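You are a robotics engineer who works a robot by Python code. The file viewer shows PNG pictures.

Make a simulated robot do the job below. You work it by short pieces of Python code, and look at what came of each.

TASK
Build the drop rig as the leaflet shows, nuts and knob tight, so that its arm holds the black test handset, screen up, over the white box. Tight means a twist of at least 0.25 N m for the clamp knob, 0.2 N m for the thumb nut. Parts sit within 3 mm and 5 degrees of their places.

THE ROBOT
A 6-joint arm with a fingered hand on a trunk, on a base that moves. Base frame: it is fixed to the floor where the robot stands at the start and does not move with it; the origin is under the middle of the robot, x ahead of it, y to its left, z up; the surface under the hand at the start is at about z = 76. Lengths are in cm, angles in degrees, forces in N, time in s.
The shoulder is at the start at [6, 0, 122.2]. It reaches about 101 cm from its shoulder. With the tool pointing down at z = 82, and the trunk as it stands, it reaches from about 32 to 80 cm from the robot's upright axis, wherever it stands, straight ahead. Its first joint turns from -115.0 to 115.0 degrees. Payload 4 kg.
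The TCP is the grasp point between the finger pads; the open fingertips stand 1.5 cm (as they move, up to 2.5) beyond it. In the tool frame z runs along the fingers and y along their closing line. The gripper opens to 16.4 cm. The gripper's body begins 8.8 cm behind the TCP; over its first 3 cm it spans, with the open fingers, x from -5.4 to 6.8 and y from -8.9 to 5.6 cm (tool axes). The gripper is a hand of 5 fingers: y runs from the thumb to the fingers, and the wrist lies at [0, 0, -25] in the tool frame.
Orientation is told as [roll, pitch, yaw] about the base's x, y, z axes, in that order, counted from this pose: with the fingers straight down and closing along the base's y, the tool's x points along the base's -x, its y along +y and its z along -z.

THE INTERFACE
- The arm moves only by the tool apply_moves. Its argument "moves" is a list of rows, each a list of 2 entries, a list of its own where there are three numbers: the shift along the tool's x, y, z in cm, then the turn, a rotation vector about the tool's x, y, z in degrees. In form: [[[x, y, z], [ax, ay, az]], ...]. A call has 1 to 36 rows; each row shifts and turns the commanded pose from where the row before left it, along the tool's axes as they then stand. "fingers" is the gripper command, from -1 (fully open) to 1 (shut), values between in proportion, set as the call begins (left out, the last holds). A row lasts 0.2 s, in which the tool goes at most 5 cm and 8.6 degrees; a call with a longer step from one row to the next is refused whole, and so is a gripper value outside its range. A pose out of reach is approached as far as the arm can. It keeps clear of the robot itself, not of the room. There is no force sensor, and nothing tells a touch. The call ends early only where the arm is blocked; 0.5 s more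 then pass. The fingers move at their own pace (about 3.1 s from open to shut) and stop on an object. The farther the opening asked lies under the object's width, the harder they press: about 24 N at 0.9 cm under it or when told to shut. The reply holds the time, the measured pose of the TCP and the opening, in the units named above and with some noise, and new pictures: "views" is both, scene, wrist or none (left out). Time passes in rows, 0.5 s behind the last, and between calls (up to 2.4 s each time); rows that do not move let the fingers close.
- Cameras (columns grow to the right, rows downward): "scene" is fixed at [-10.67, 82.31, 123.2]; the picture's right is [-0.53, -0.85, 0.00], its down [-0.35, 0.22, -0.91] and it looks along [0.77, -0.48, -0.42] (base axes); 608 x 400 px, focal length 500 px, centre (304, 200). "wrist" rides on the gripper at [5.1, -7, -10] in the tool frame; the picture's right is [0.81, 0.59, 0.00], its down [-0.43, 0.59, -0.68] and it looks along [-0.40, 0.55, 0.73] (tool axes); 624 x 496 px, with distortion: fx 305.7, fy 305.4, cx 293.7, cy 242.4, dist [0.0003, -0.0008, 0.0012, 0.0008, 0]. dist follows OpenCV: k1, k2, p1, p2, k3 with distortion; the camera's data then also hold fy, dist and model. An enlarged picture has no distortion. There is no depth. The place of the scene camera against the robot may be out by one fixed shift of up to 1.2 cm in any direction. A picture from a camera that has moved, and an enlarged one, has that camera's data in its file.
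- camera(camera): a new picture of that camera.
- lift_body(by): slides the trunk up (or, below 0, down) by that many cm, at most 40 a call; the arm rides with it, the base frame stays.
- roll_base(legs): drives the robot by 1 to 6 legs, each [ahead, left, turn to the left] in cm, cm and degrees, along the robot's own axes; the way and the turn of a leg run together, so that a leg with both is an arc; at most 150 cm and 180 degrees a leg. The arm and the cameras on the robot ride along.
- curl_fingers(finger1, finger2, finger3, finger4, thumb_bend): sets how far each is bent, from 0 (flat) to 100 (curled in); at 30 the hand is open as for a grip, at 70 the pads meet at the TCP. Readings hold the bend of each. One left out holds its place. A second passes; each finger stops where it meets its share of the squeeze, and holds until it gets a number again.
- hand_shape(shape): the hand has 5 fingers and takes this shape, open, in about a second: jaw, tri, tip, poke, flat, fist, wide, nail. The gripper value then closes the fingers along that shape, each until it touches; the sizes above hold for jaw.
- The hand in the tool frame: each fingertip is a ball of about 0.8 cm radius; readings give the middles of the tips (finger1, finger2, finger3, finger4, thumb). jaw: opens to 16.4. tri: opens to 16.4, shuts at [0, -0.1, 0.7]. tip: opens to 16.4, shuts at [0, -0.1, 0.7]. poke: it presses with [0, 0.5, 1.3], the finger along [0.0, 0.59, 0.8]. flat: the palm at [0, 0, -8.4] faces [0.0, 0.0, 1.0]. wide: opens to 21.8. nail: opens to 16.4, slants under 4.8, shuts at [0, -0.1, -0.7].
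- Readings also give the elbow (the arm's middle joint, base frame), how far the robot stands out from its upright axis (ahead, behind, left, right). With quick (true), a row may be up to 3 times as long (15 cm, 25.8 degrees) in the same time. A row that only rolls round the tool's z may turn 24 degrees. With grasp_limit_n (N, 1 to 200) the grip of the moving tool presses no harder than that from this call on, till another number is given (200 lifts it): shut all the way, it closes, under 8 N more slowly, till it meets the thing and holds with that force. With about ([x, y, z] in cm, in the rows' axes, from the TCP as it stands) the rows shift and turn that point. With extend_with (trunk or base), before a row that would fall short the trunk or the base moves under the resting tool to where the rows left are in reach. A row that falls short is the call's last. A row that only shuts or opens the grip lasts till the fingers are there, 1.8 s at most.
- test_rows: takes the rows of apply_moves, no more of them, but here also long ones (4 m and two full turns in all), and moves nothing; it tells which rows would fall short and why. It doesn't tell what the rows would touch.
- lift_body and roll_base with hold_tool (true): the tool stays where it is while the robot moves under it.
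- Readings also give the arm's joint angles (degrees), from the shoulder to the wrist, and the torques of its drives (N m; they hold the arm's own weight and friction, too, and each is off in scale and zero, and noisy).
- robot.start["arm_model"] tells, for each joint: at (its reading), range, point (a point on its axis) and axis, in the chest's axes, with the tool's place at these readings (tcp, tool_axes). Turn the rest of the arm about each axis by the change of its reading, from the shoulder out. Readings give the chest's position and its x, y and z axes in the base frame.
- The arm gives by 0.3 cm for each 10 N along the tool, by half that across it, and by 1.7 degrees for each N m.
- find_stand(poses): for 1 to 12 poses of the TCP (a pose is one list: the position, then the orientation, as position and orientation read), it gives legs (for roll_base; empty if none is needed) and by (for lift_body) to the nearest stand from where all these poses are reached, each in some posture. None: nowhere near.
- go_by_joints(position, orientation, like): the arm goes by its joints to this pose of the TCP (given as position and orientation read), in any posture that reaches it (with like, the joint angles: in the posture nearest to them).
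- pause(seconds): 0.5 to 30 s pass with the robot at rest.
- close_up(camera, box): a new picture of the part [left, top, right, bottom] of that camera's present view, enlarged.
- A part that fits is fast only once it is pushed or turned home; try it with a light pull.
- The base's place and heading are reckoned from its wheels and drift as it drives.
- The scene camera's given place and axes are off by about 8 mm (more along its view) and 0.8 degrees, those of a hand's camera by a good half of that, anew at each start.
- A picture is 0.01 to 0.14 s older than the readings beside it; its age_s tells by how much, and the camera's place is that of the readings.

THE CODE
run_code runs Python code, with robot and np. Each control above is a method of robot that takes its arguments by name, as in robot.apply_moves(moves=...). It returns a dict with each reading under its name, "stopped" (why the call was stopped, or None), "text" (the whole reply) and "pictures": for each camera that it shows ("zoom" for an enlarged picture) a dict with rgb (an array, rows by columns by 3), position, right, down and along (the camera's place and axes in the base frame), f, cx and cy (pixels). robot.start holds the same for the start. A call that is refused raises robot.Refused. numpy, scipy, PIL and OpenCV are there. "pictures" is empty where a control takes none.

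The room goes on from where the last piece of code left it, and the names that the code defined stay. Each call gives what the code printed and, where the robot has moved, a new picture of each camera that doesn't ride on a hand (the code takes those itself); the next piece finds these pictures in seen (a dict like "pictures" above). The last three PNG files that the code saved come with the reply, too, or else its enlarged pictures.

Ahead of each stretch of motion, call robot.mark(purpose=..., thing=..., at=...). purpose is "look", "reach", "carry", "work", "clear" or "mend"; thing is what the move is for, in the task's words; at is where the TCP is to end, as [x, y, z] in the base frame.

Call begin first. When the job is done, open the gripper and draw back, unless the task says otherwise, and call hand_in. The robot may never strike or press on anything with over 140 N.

Request:
begin()

```text
The code runs in /workdir/runs/start0.
time: 0.0
position: [49.59, 15.47, 99.47]
orientation: [-0.1, 0.1, 0.0]
opening: 16.4
shape: jaw
bend: [30.0, 30.0, 30.0, 30.0, 30.0]
fingertips: [[8.48, -2.8, 0.72], [5.3, 7.28, 0.72], [-5.3, 7.31, 0.62], [-8.56, -2.81, 0.68], [-0.01, -8.98, 0.68]]
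joint angles: [-19.3, 22.7, 0.0, 117.5, 0.0, 39.8, -70.7]
joint torques: [0.74, -17.7, 0.53, -5.81, -0.16, 0.04, -0.05]
elbow: [22.48, 5.65, 153.1]
trunk travel left (down, up): [-75.0, 24.0]
robot x, y, heading: [-0.41, 0.24, 0.0]
stands out: [59.3, 30.8, 30.8, 30.8]
chest position: [0.21, 0.18, 122.2]
chest axes: [[1.0, 0.0, -0.0013], [0.0, 1.0, -0.0014], [0.0013, 0.0014, 1.0]]
at 0 s; pictures: scene
```

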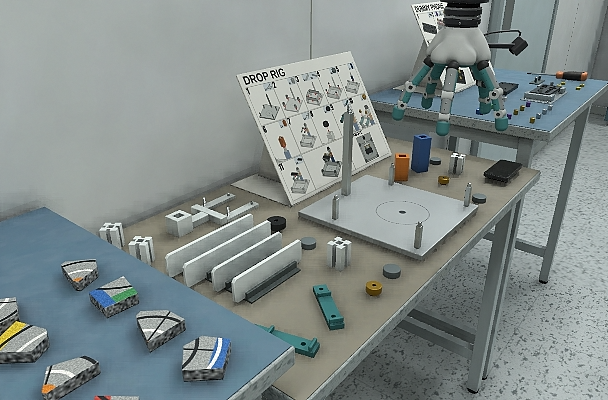

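```python
from PIL import Image
import cv2, json
print({k:v for k,v in robot.start.items() if k not in('pictures','text')})
def sv(p,name):
    Image.fromarray(p['rgb']).save(name); return p
r=robot.close_up(camera='scene',box=[230,45,400,210]); print(r['text']); sv(r['pictures']['zoom'],'a.png')
r=robot.camera(camera='wrist'); print(r['text']); w0=sv(r['pictures']['wrist'],'b.png'); print({k:v for k,v in w0.items() if k!='rgb'})
```

```text
{'stopped': None, 'time': 0.0, 'position': [49.59, 15.47, 99.47], 'orientation': [-0.1, 0.1, 0.0], 'opening': 16.4, 'shape': 'jaw', 'bend': [30.0, 30.0, 30.0, 30.0, 30.0], 'fingertips': [[8.48, -2.8, 0.72], [5.3, 7.28, 0.72], [-5.3, 7.31, 0.62], [-8.56, -2.81, 0.68], [-0.01, -8.98, 0.68]], 'joint angles': [-19.3, 22.7, 0.0, 117.5, 0.0, 39.8, -70.7], 'joint torques': [0.74, -17.7, 0.53, -5.81, -0.16, 0.04, -0.05], 'elbow': [22.48, 5.65, 153.1], 'trunk travel left (down, up)': [-75.0, 24.0], 'robot x, y, heading': [-0.41, 0.24, 0.0], 'stands out': [59.3, 30.8, 30.8, 30.8], 'chest position': [0.21, 0.18, 122.2], 'chest axes': [[1.0, 0.0, -0.0013], [0.0, 1.0, -0.0014], [0.0013, 0.0014, 1.0]], 'arm_model': {'at': [-19.35, 22.7, 0.0, 117.51, 0.02, 39.77, -70.67], 'range': [[-112.0, 112.0], [-18.0, 155.0], [0.0, 0.0], [2.0, 147.0], [-164.0, 164.0], [-81.0, 81.0], [-172.0, 172.0]], 'point': [[5.86, -0.16, -9.96], [5.85, -0.17, 0.04], [9.69, 1.17, 9.81], [22.04, 5.48, 31.11], [32.69, 9.23, 23.68], [49.31, 15.09, 2.59], [49.33, 15.1, -4.41]], 'axis': [[0.0013, 0.0014, -1.0], [-0.3313, 0.9435, 0.0009], [0.0, 0.0, 0.0], [-0.3313, 0.9435, 0.0009], [0.6048, 0.2131, -0.7673], [-0.331, 0.9436, 0.0012], [0.0015, 0.0018, -1.0]], 'slides': [False, False, False, False, False, False, False], 'tcp': [49.35, 15.13, -22.41], 'tool_axes': [[-1.0, -0.0001, -0.0015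], [-0.0001, 1.0, 0.0018], [0.0015, 0.0018, -1.0]]}}
2.42 times; it has an f, cx and cy of its own
taken
{'position': array([ 44.48,   8.54, 109.57]), 'right': array([-0.8097,  0.5868,  0.    ]), 'down': array([0.432 , 0.5961, 0.6768]), 'along': array([ 0.3972,  0.5479, -0.7362]), 'f': 305.7, 'cx': 293.7, 'cy': 242.4, 'fy': 305.4, 'dist': array([ 0.0003, -0.0008,  0.0012,  0.0008,  0.    ]), 'model': 'radial', 'age_s': 0.1}
at 0 s; pictures: a.png, b.png
```

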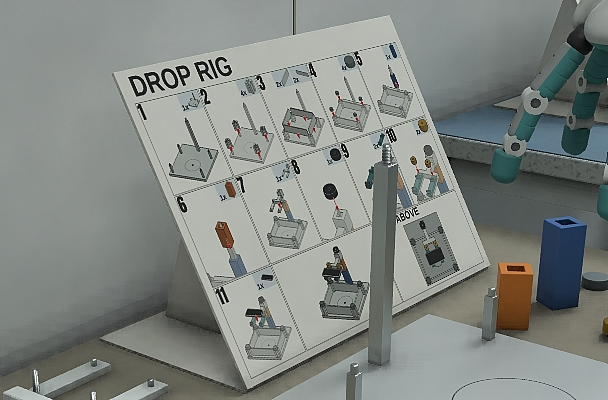

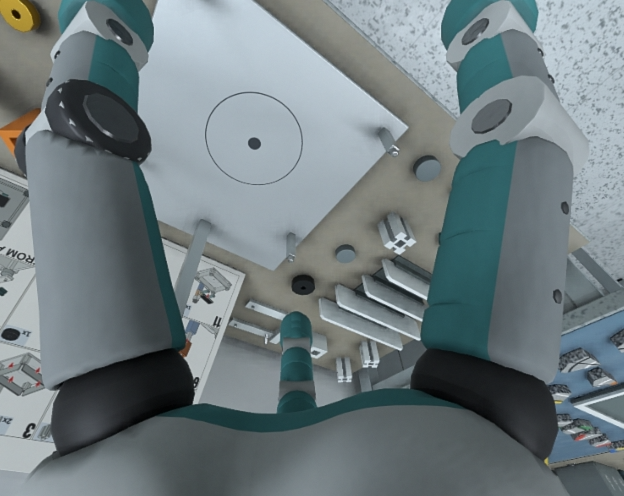

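```python
def cu(box,name=None,cam='scene',scale=1):
    r=robot.close_up(camera=cam,box=box); p=r['pictures']['zoom']
    if name:
        im=Image.fromarray(p['rgb'])
        if scale!=1: im=im.resize((int(im.width*scale),int(im.height*scale)),Image.LANCZOS)
        im.save(name)
    return p
p=cu([240,70,320,125],'a.png',scale=2)
p=cu([295,58,375,112],'b.png',scale=2)
p=cu([255,110,335,165],'c.png',scale=2)
print(p['f'],p['cx'],p['cy'],p['rgb'].shape)
```

```text
3639.4 369.5 654.5 (400, 608, 3)
at 0 s; pictures: a.png, b.png, c.png
```

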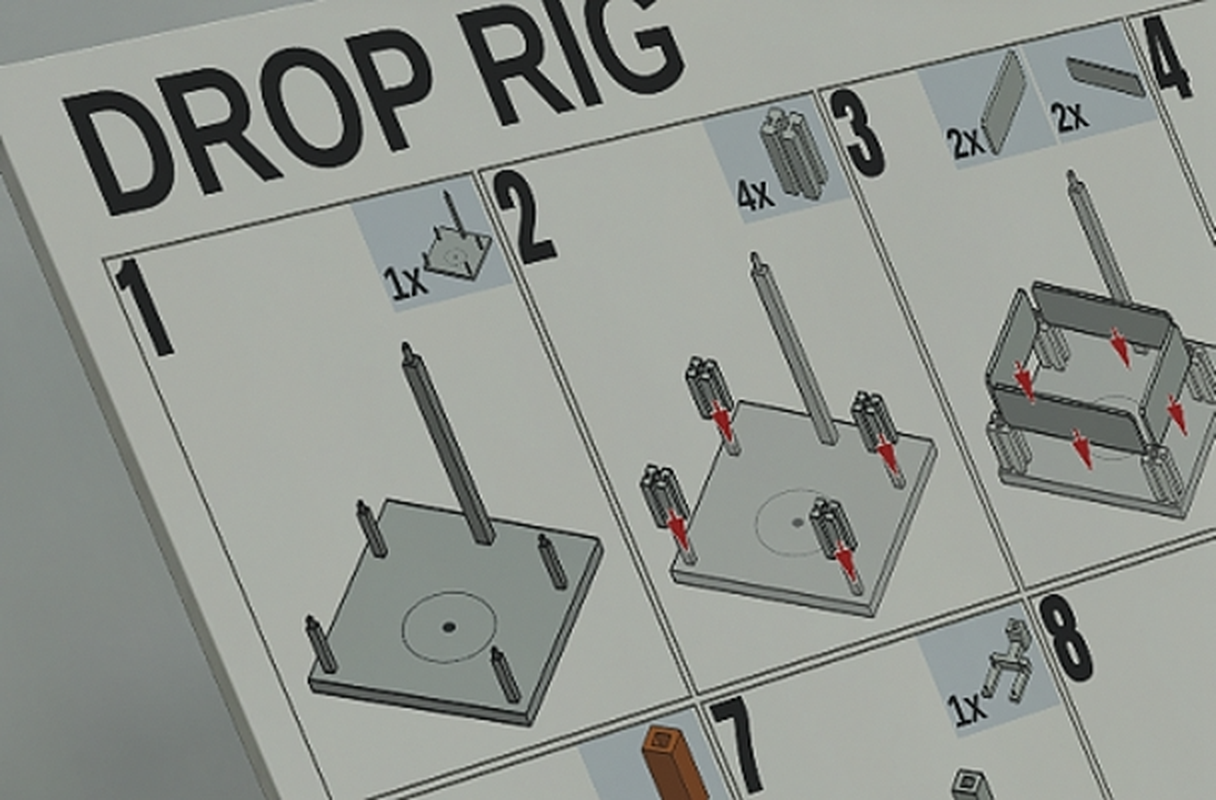

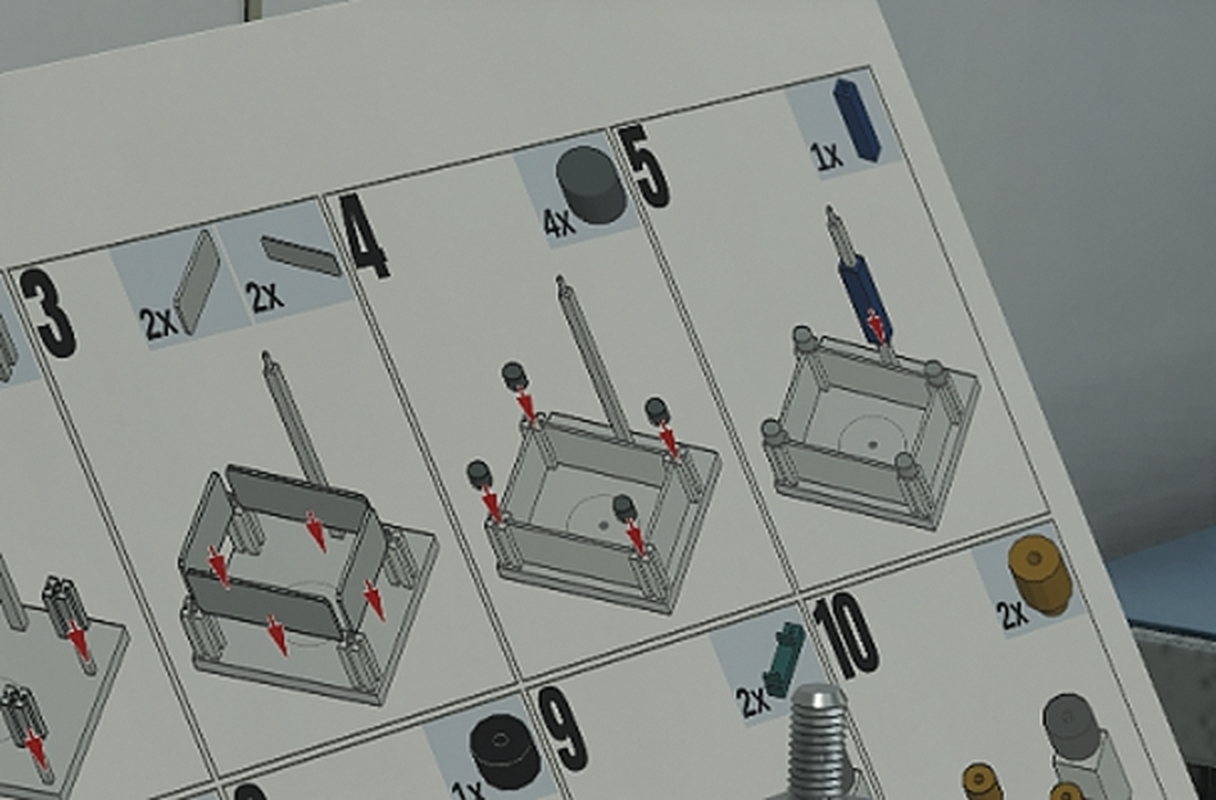

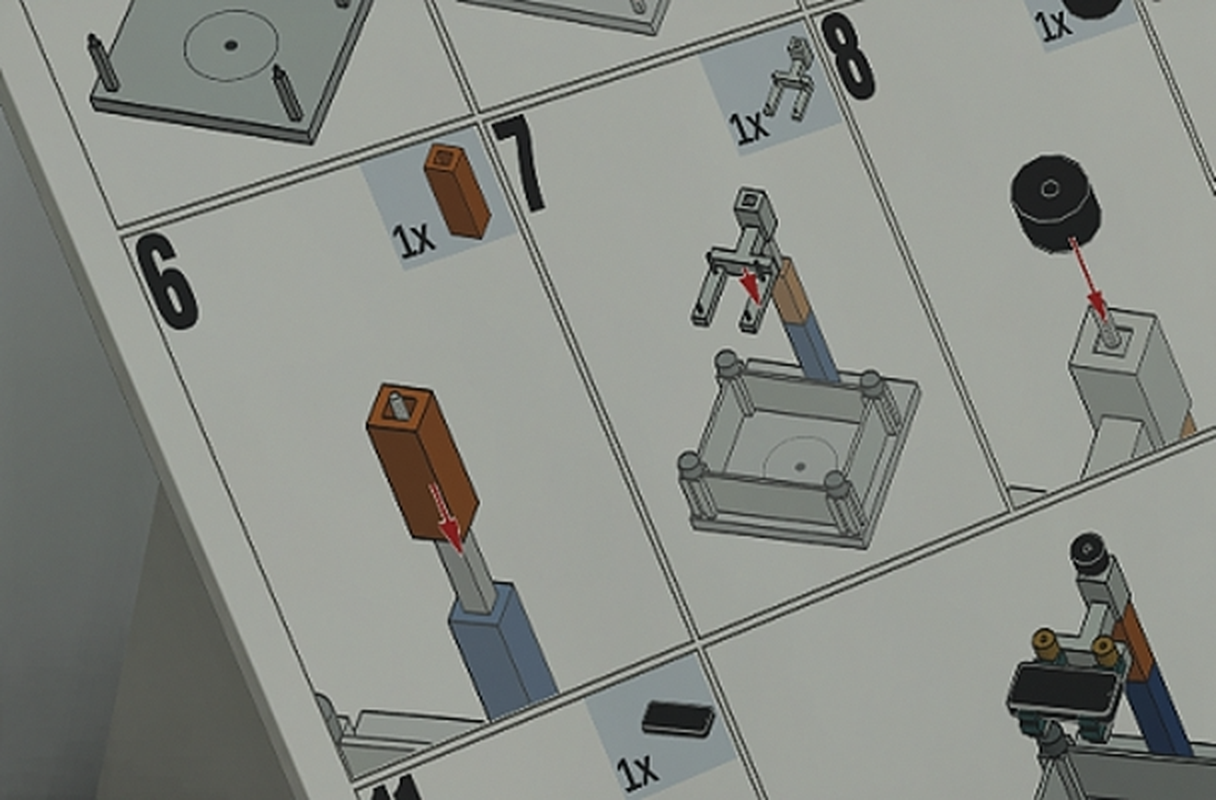

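```python
p=cu([310,95,390,148],'a.png',scale=2)
p=cu([270,150,350,205],'b.png',scale=2)
p=cu([320,128,400,182],'c.png',scale=2)
```

```text
at 0 s; pictures: a.png, b.png, c.png
```

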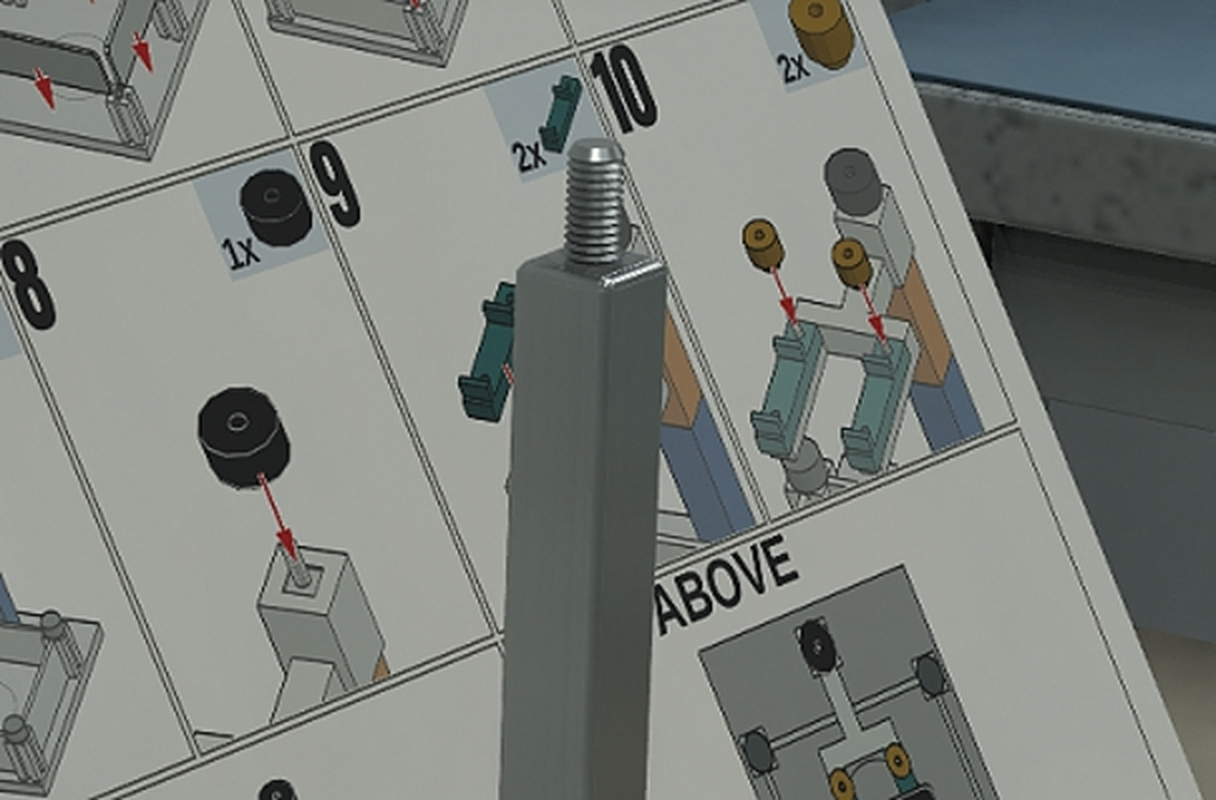

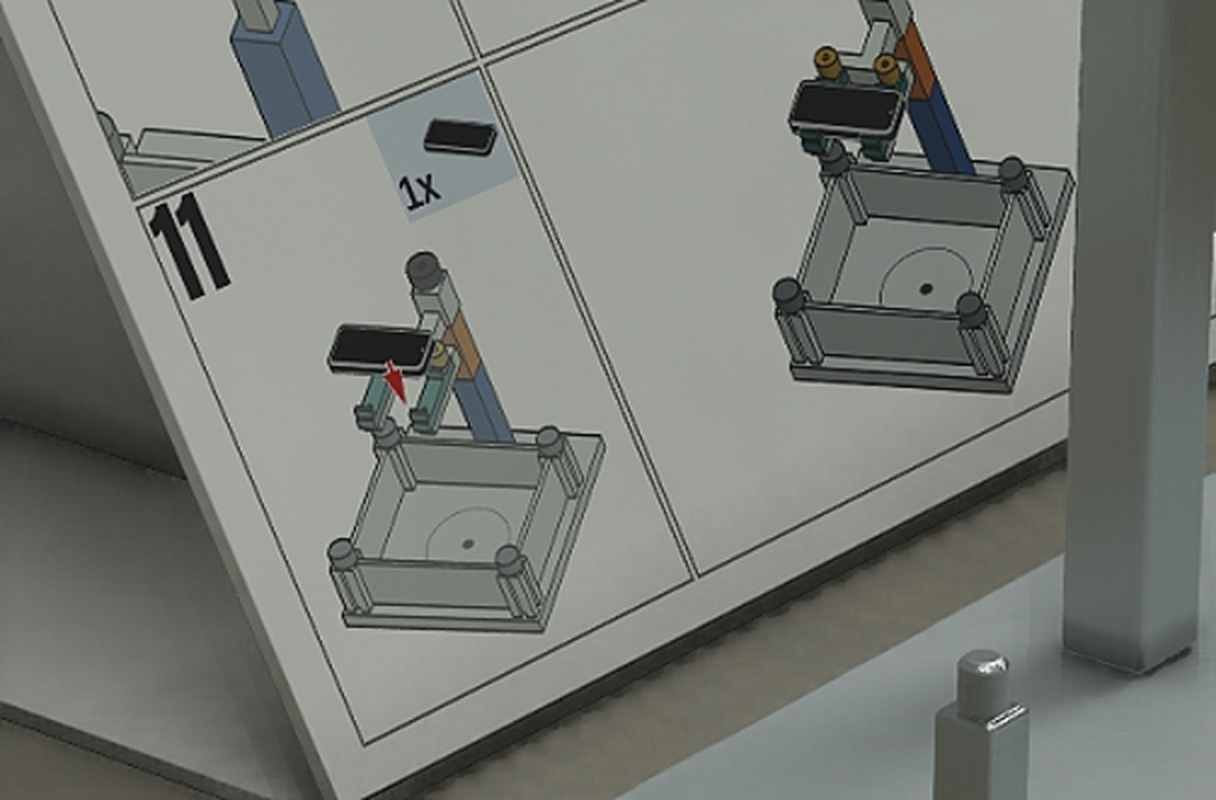

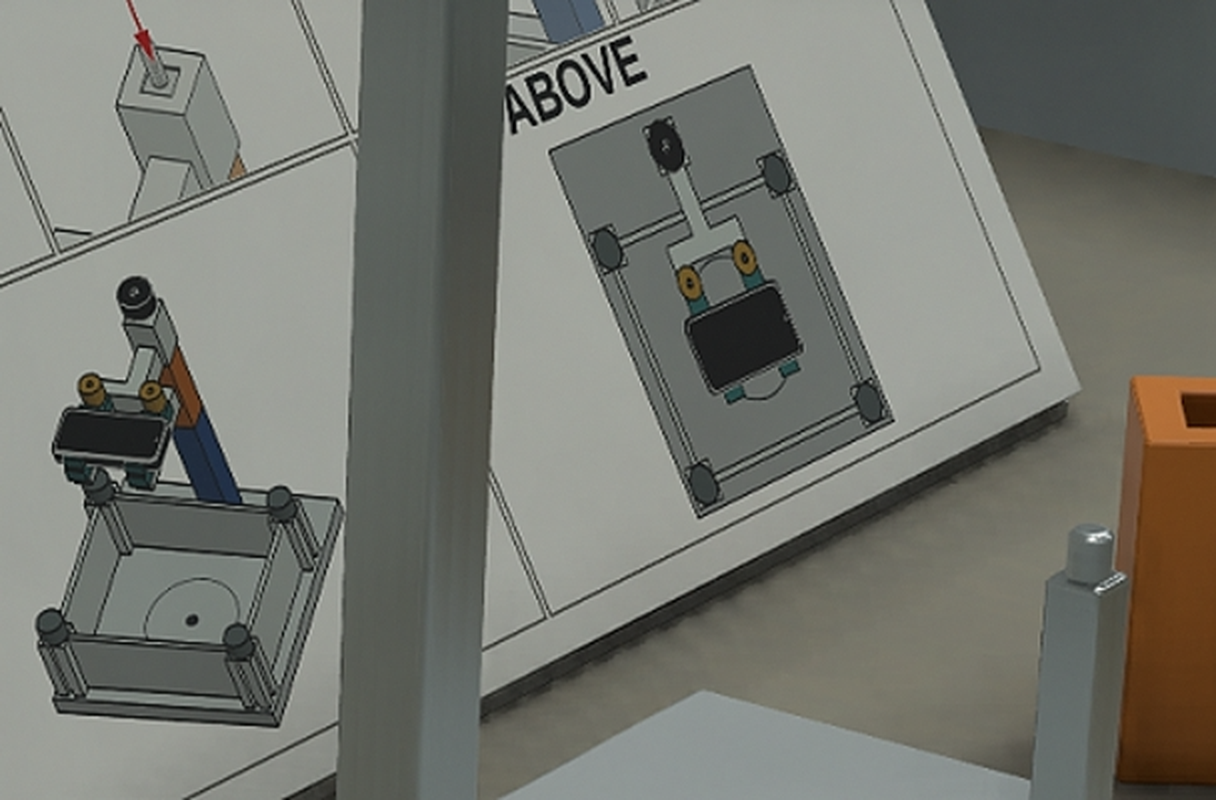

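```python
p=cu([85,180,265,298],'a.png',scale=2)
p=cu([240,220,420,365],'b.png',scale=2)
p=cu([375,120,535,225],'c.png',scale=2)
```

```text
at 0 s; pictures: a.png, b.png, c.png
```

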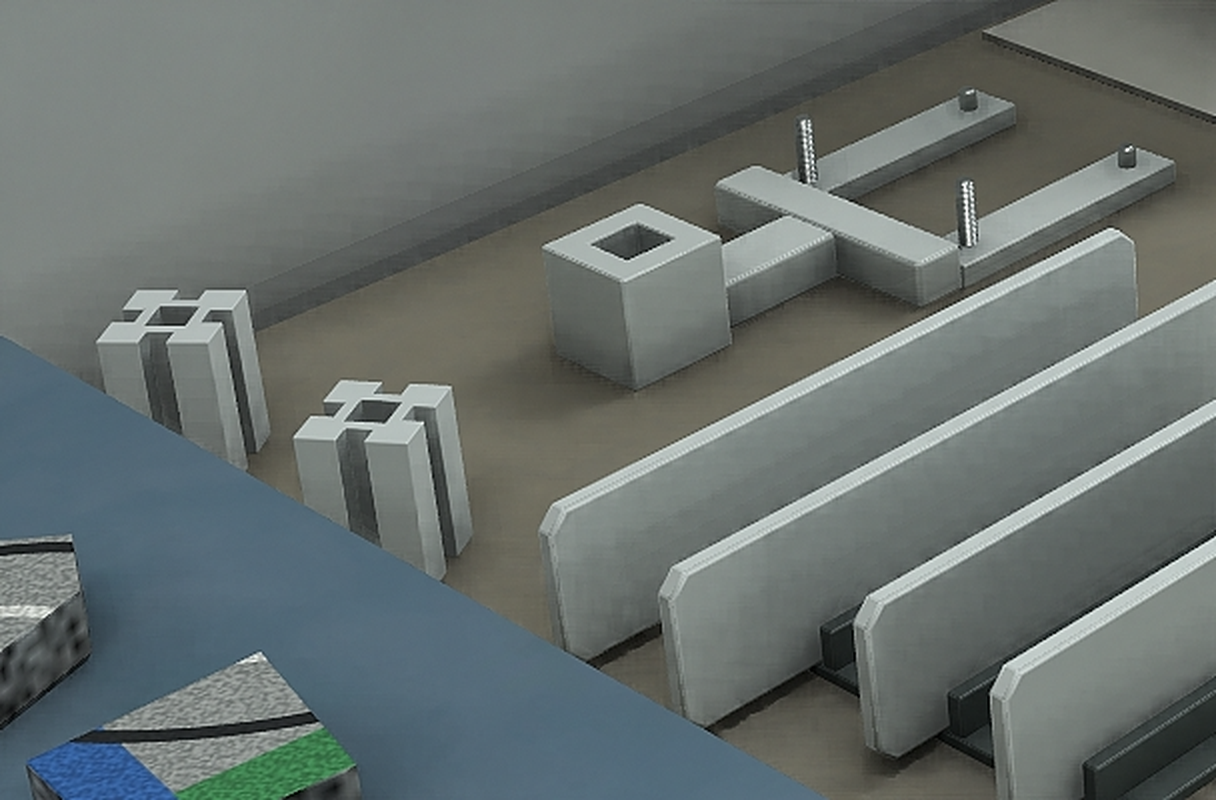

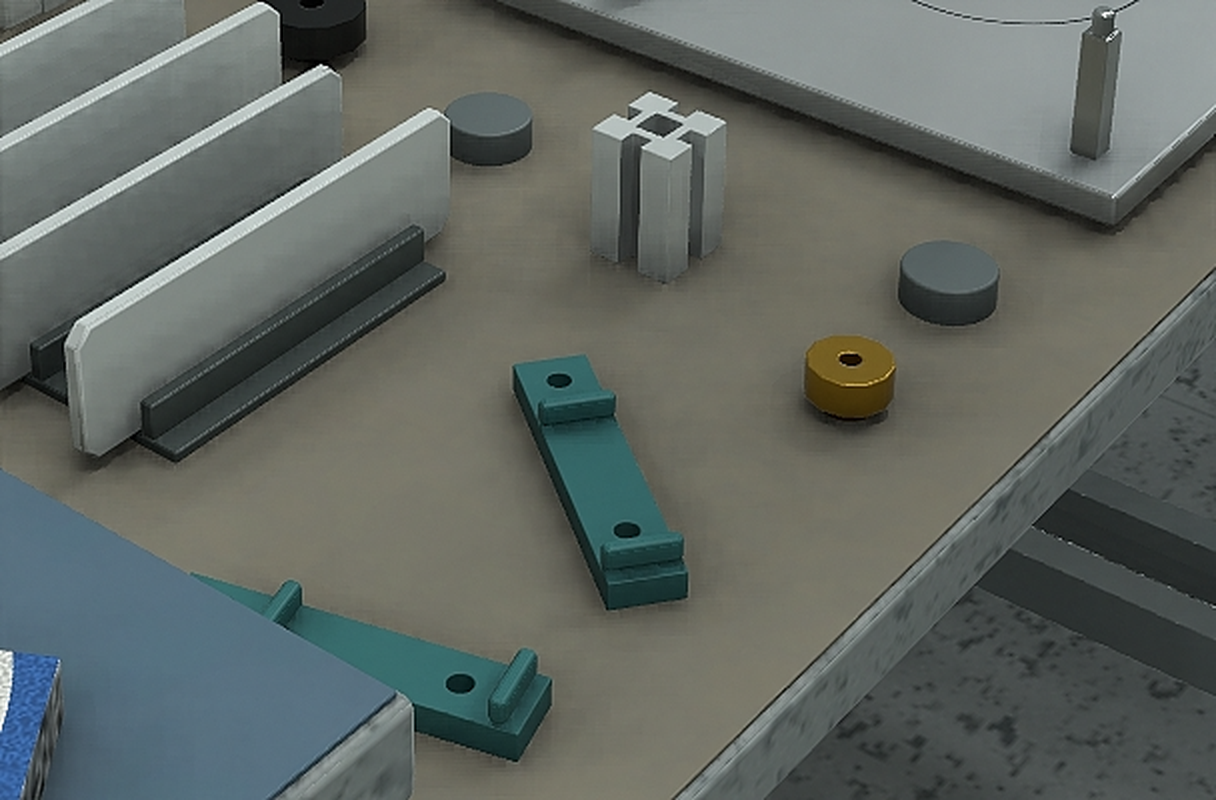

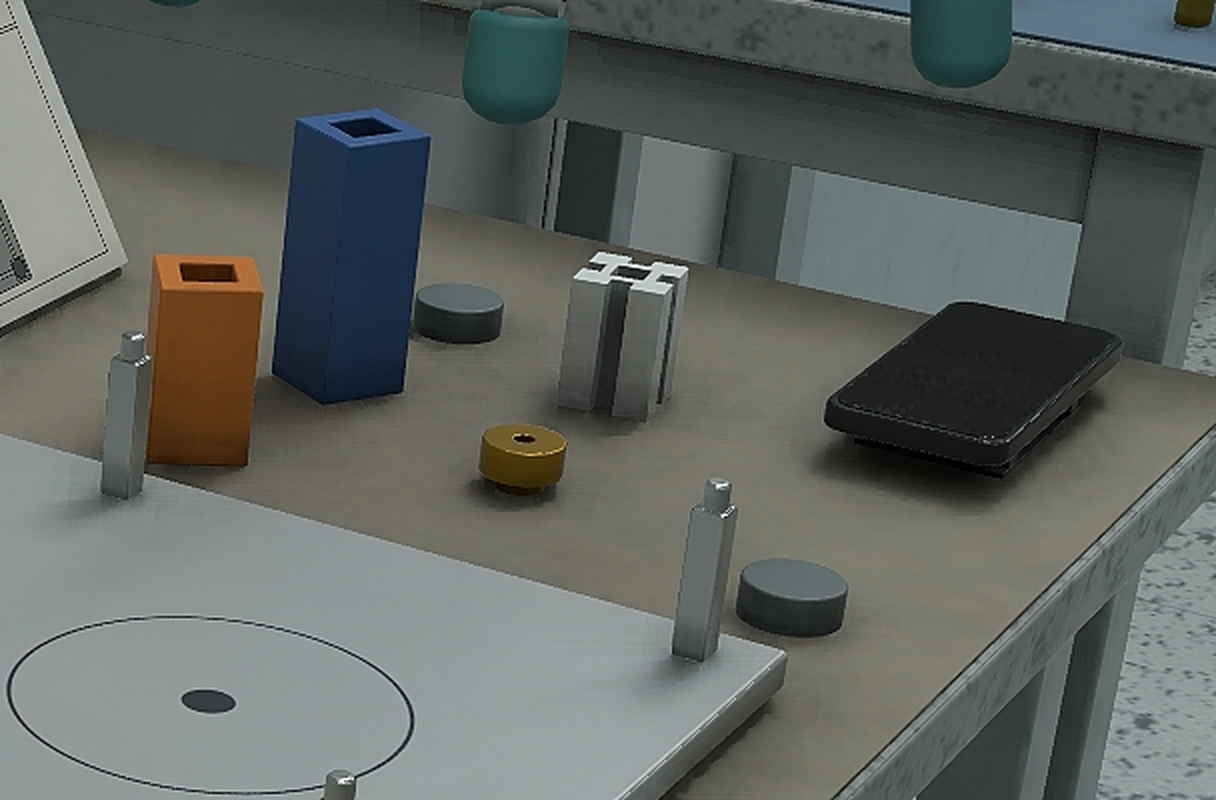

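```python
S0=robot.start['pictures']['scene']; print({k:v for k,v in S0.items() if k!='rgb'})
print({k:v for k,v in p.items() if k!='rgb'})
def camR(p):
    R=np.array([p['right'],p['down'],p['along']],float).T
    u,s,vt=np.linalg.svd(R); return u@vt
def ray(p,u,v):
    d=np.array([(u-p['cx'])/p['f'],(v-p['cy'])/p.get('fy',p['f']),1.0]); d=camR(p)@d
    return np.array(p['position'],float), d/np.linalg.norm(d)
def onz(p,u,v,z):
    o,d=ray(p,u,v); return o+d*(z-o[2])/d[2]
def proj(p,X):
    c=(np.array(X,float)-p['position'])@camR(p)
    return np.stack([p['cx']+p['f']*c[...,0]/c[...,2],p['cy']+p.get('fy',p['f'])*c[...,1]/c[...,2]],-1)
np.set_printoptions(precision=2,suppress=True,linewidth=160)
for n,(u,v,z) in dict(plate1=(299,212,77),plate2=(422,254,77),plate3=(478,205,77),plate4=(366,174,77),col=(346,194,77),pinA=(335,219,77),pinB=(417,247,77),pinC=(466,205,77),pinD=(391,185,77),ctr=(402,212,77),
  post1=(339,266,76),post2=(456,173,76),post3=(143,264,76),post4=(113,250,76),cap1=(308,246,76),cap2=(391,274,76),cap3=(479,200,76),cap4=(435,163,76),nut1=(374,293,76),nut2=(443,184,76),knob=(276,228,76),
  blue=(420,170,76),orange=(401,180,76),phone=(503,175,76),rail1=(329,308,76),rail2=(290,345,76),armhub=(179,232,76),armtip=(257,207,76),w4a=(235,303,76),w4b=(300,266,76),w1a=(168,277,76),w1b=(253,233,76),
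  edge1=(541,172,76),edge2=(305,400,76),leaf1=(294,207,76),leaf2=(392,158,76)).items():
    print(n,onz(S0,u,v,z))
```

```text
{'position': array([-10.67,  82.31, 123.2 ]), 'right': array([-0.528 , -0.8492,  0.    ]), 'down': array([-0.3539,  0.22  , -0.909 ]), 'along': array([ 0.772 , -0.48  , -0.4167]), 'f': 500.4, 'cx': 304.0, 'cy': 200.0, 'age_s': 0.099}
{'position': array([-10.67,  82.31, 123.2 ]), 'right': array([-0.528 , -0.8492,  0.    ]), 'down': array([-0.3539,  0.22  , -0.909 ]), 'along': array([ 0.772 , -0.48  , -0.4167]), 'f': 1901.6, 'cx': -269.8, 'cy': 304.5, 'age_s': 0.099}
plate1 [70.33 33.19 77.  ]
plate2 [44.01 23.39 77.  ]
plate3 [52.79 -1.57 77.  ]
plate4 [79.98  7.7  77.  ]
col [72.66 19.25 77.  ]
pinA [63.65 28.63 77.  ]
pinB [46.33 22.4  77.  ]
pinC [54.16  0.64 77.  ]
pinD [71.28  7.07 77.  ]
ctr [58.88 14.77 77.  ]
post1 [49.88 37.42 76.  ]
post2 [ 70.3  -13.95  76.  ]
post3 [68.73 66.49 76.  ]
post4 [76.58 69.86 76.  ]
cap1 [58.7  38.29 76.  ]
cap2 [43.1  31.34 76.  ]
cap3 [55.86 -5.7  76.  ]
cap4 [ 78.46 -14.74  76.  ]
nut1 [40.29 37.35 76.  ]
nut2 [66.85 -5.72 76.  ]
knob [68.24 39.9  76.  ]
blue [76.74 -7.61 76.  ]
orange [74.18  1.23 76.  ]
phone [ 63.02 -23.04  76.  ]
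rail1 [40.87 45.74 76.  ]
rail2 [36.81 55.07 76.  ]
armhub [76.93 57.08 76.  ]
armtip [79.09 38.66 76.  ]
w4a [49.67 57.48 76.  ]
w4b [53.5  43.24 76.  ]
w1a [62.35 64.05 76.  ]
w1b [68.79 44.79 76.  ]
edge1 [ 59.22 -33.1   76.  ]
edge2 [27.42 58.48 76.  ]
leaf1 [74.8  31.76 76.  ]
leaf2 [87.61 -7.51 76.  ]
at 0 s; pictures: none, as the robot has not moved
```

```python
import time, os
print(os.cpu_count())
for i in range(4):
    t=time.time(); r=robot.camera(camera='wrist'); w=r['pictures']['wrist']; print(w['position'],np.round(w['along'],4).tolist(),[k for k in r],time.time()-t)
np.set_printoptions(precision=3,suppress=True,linewidth=160)
p=cu([130,0,450,260],'a.png',cam='wrist',scale=2); print({k:v for k,v in p.items() if k!='rgb'},p['rgb'].shape)
p=cu([215,200,455,400],'b.png',cam='wrist',scale=2); print({k:v for k,v in p.items() if k!='rgb'})
import scipy; print(scipy.__version__,cv2.__version__)
```

```text
2
[ 44.48   8.54 109.57] [0.3972, 0.5479, -0.7362] ['stopped', 'text', 'taken', 'pictures'] 1.2797682285308838
[ 44.48   8.54 109.57] [0.3972, 0.5479, -0.7362] ['stopped', 'text', 'taken', 'pictures'] 1.0051352977752686
[ 44.48   8.54 109.57] [0.3972, 0.5479, -0.7362] ['stopped', 'text', 'taken', 'pictures'] 0.44414782524108887
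[ 44.48   8.54 109.57] [0.3972, 0.5479, -0.7362] ['stopped', 'text', 'taken', 'pictures'] 0.40012073516845703
{'position': array([ 44.48,   8.54, 109.57]), 'right': array([-0.81 ,  0.587,  0.   ]), 'down': array([0.432, 0.596, 0.677]), 'along': array([ 0.397,  0.548, -0.736]), 'f': 580.9, 'cx': 319.7, 'cy': 463.1, 'age_s': 0.1} (497, 624, 3)
{'position': array([ 44.48,   8.54, 109.57]), 'right': array([-0.81 ,  0.587,  0.   ]), 'down': array([0.432, 0.596, 0.677]), 'along': array([ 0.397,  0.548, -0.736]), 'f': 759.0, 'cx': 209.6, 'cy': 105.6, 'age_s': 0.1}
1.16.1 4.12.0
at 0 s; pictures: a.png, b.png
```

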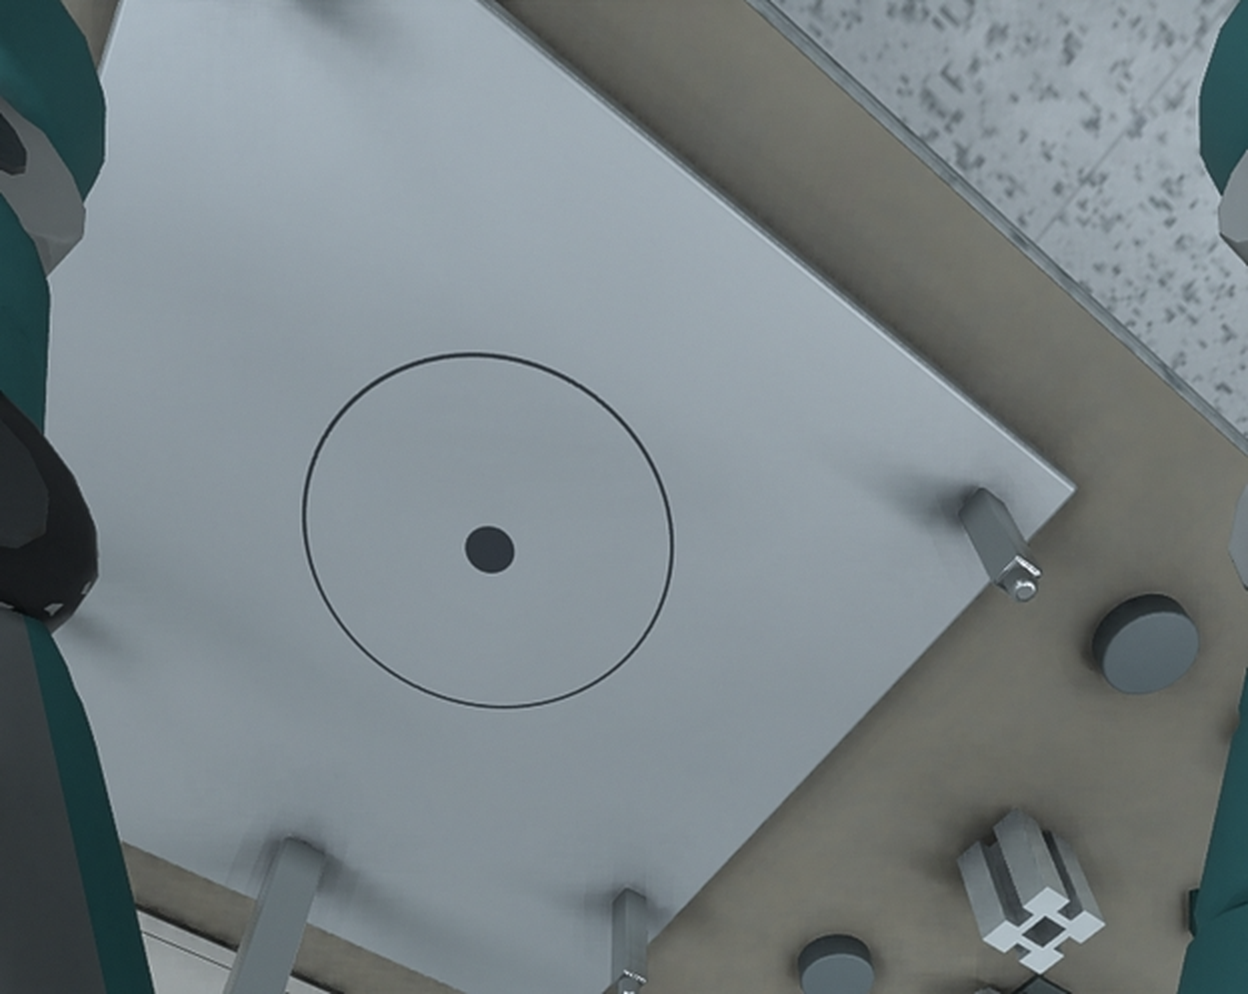

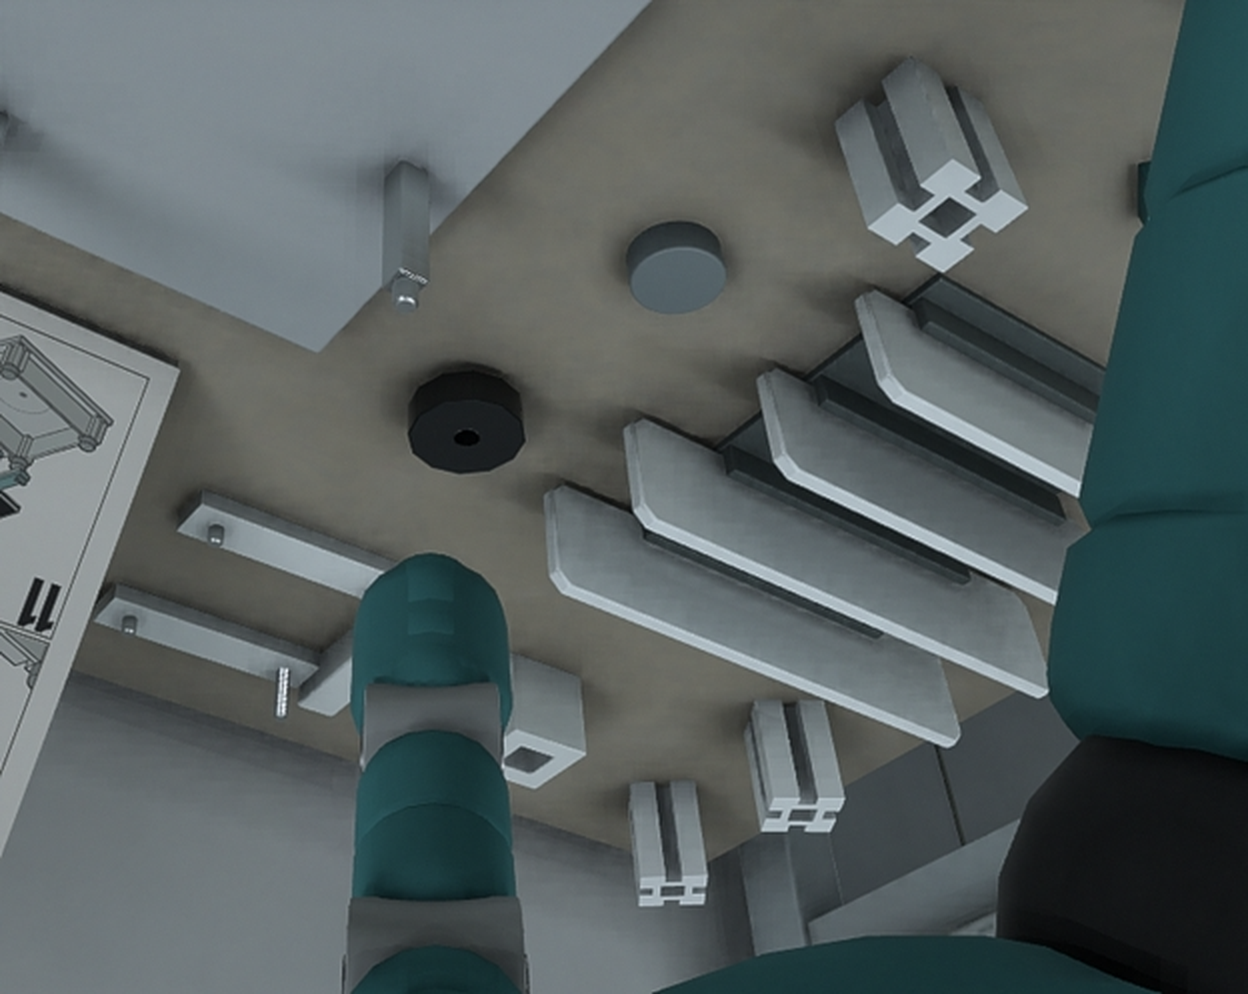

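```python
def zoomat(cam,u,v,k=6):
    W,H=(608,400) if cam=='scene' else (624,496)
    w,h=W/k,H/k
    l=min(max(u-w/2,0),W-w); t=min(max(v-h/2,0),H-h)
    r=robot.close_up(camera=cam,box=[float(l),float(t),float(l+w),float(t+h)]); p=r['pictures']['zoom']; p['cam']=cam
    return p
def show(ps,name,scale=1,cols=2):
    ims=[(p['rgb'] if isinstance(p,dict) else p) for p in ps]
    if scale!=1: ims=[cv2.resize(i,None,fx=scale,fy=scale,interpolation=cv2.INTER_CUBIC) for i in ims]
    H=max(i.shape[0] for i in ims);W=max(i.shape[1] for i in ims)
    cols=min(cols,len(ims)); rows=(len(ims)+cols-1)//cols
    out=np.zeros((rows*H,cols*W,3),np.uint8)
    for k,i in enumerate(ims): out[(k//cols)*H:(k//cols)*H+i.shape[0],(k%cols)*W:(k%cols)*W+i.shape[1]]=i
    Image.fromarray(out).save(name)
Z={}
Z['pinB']=zoomat('scene',417,238,10);Z['post1']=zoomat('scene',340,254,10)
Z['wpost1']=zoomat('wrist',397,233,10);Z['wpinB']=zoomat('wrist',388,140,10)
show([Z['pinB'],Z['post1']],'a.png',1.3);show([Z['wpost1'],Z['wpinB']],'b.png',1.3)
for k in Z: print(k,Z[k]['f'],Z[k]['cx'],Z[k]['cy'],Z[k]['rgb'].shape)
```

```text
pinB 5004.2 -826.0 -180.0 (400, 608, 3)
post1 5004.2 -56.0 -340.0 (400, 608, 3)
wpost1 3056.6 -720.3 342.5 (497, 624, 3)
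wpinB 3051.4 -629.4 1272.8 (497, 624, 3)
at 0 s; pictures: a.png, b.png
```

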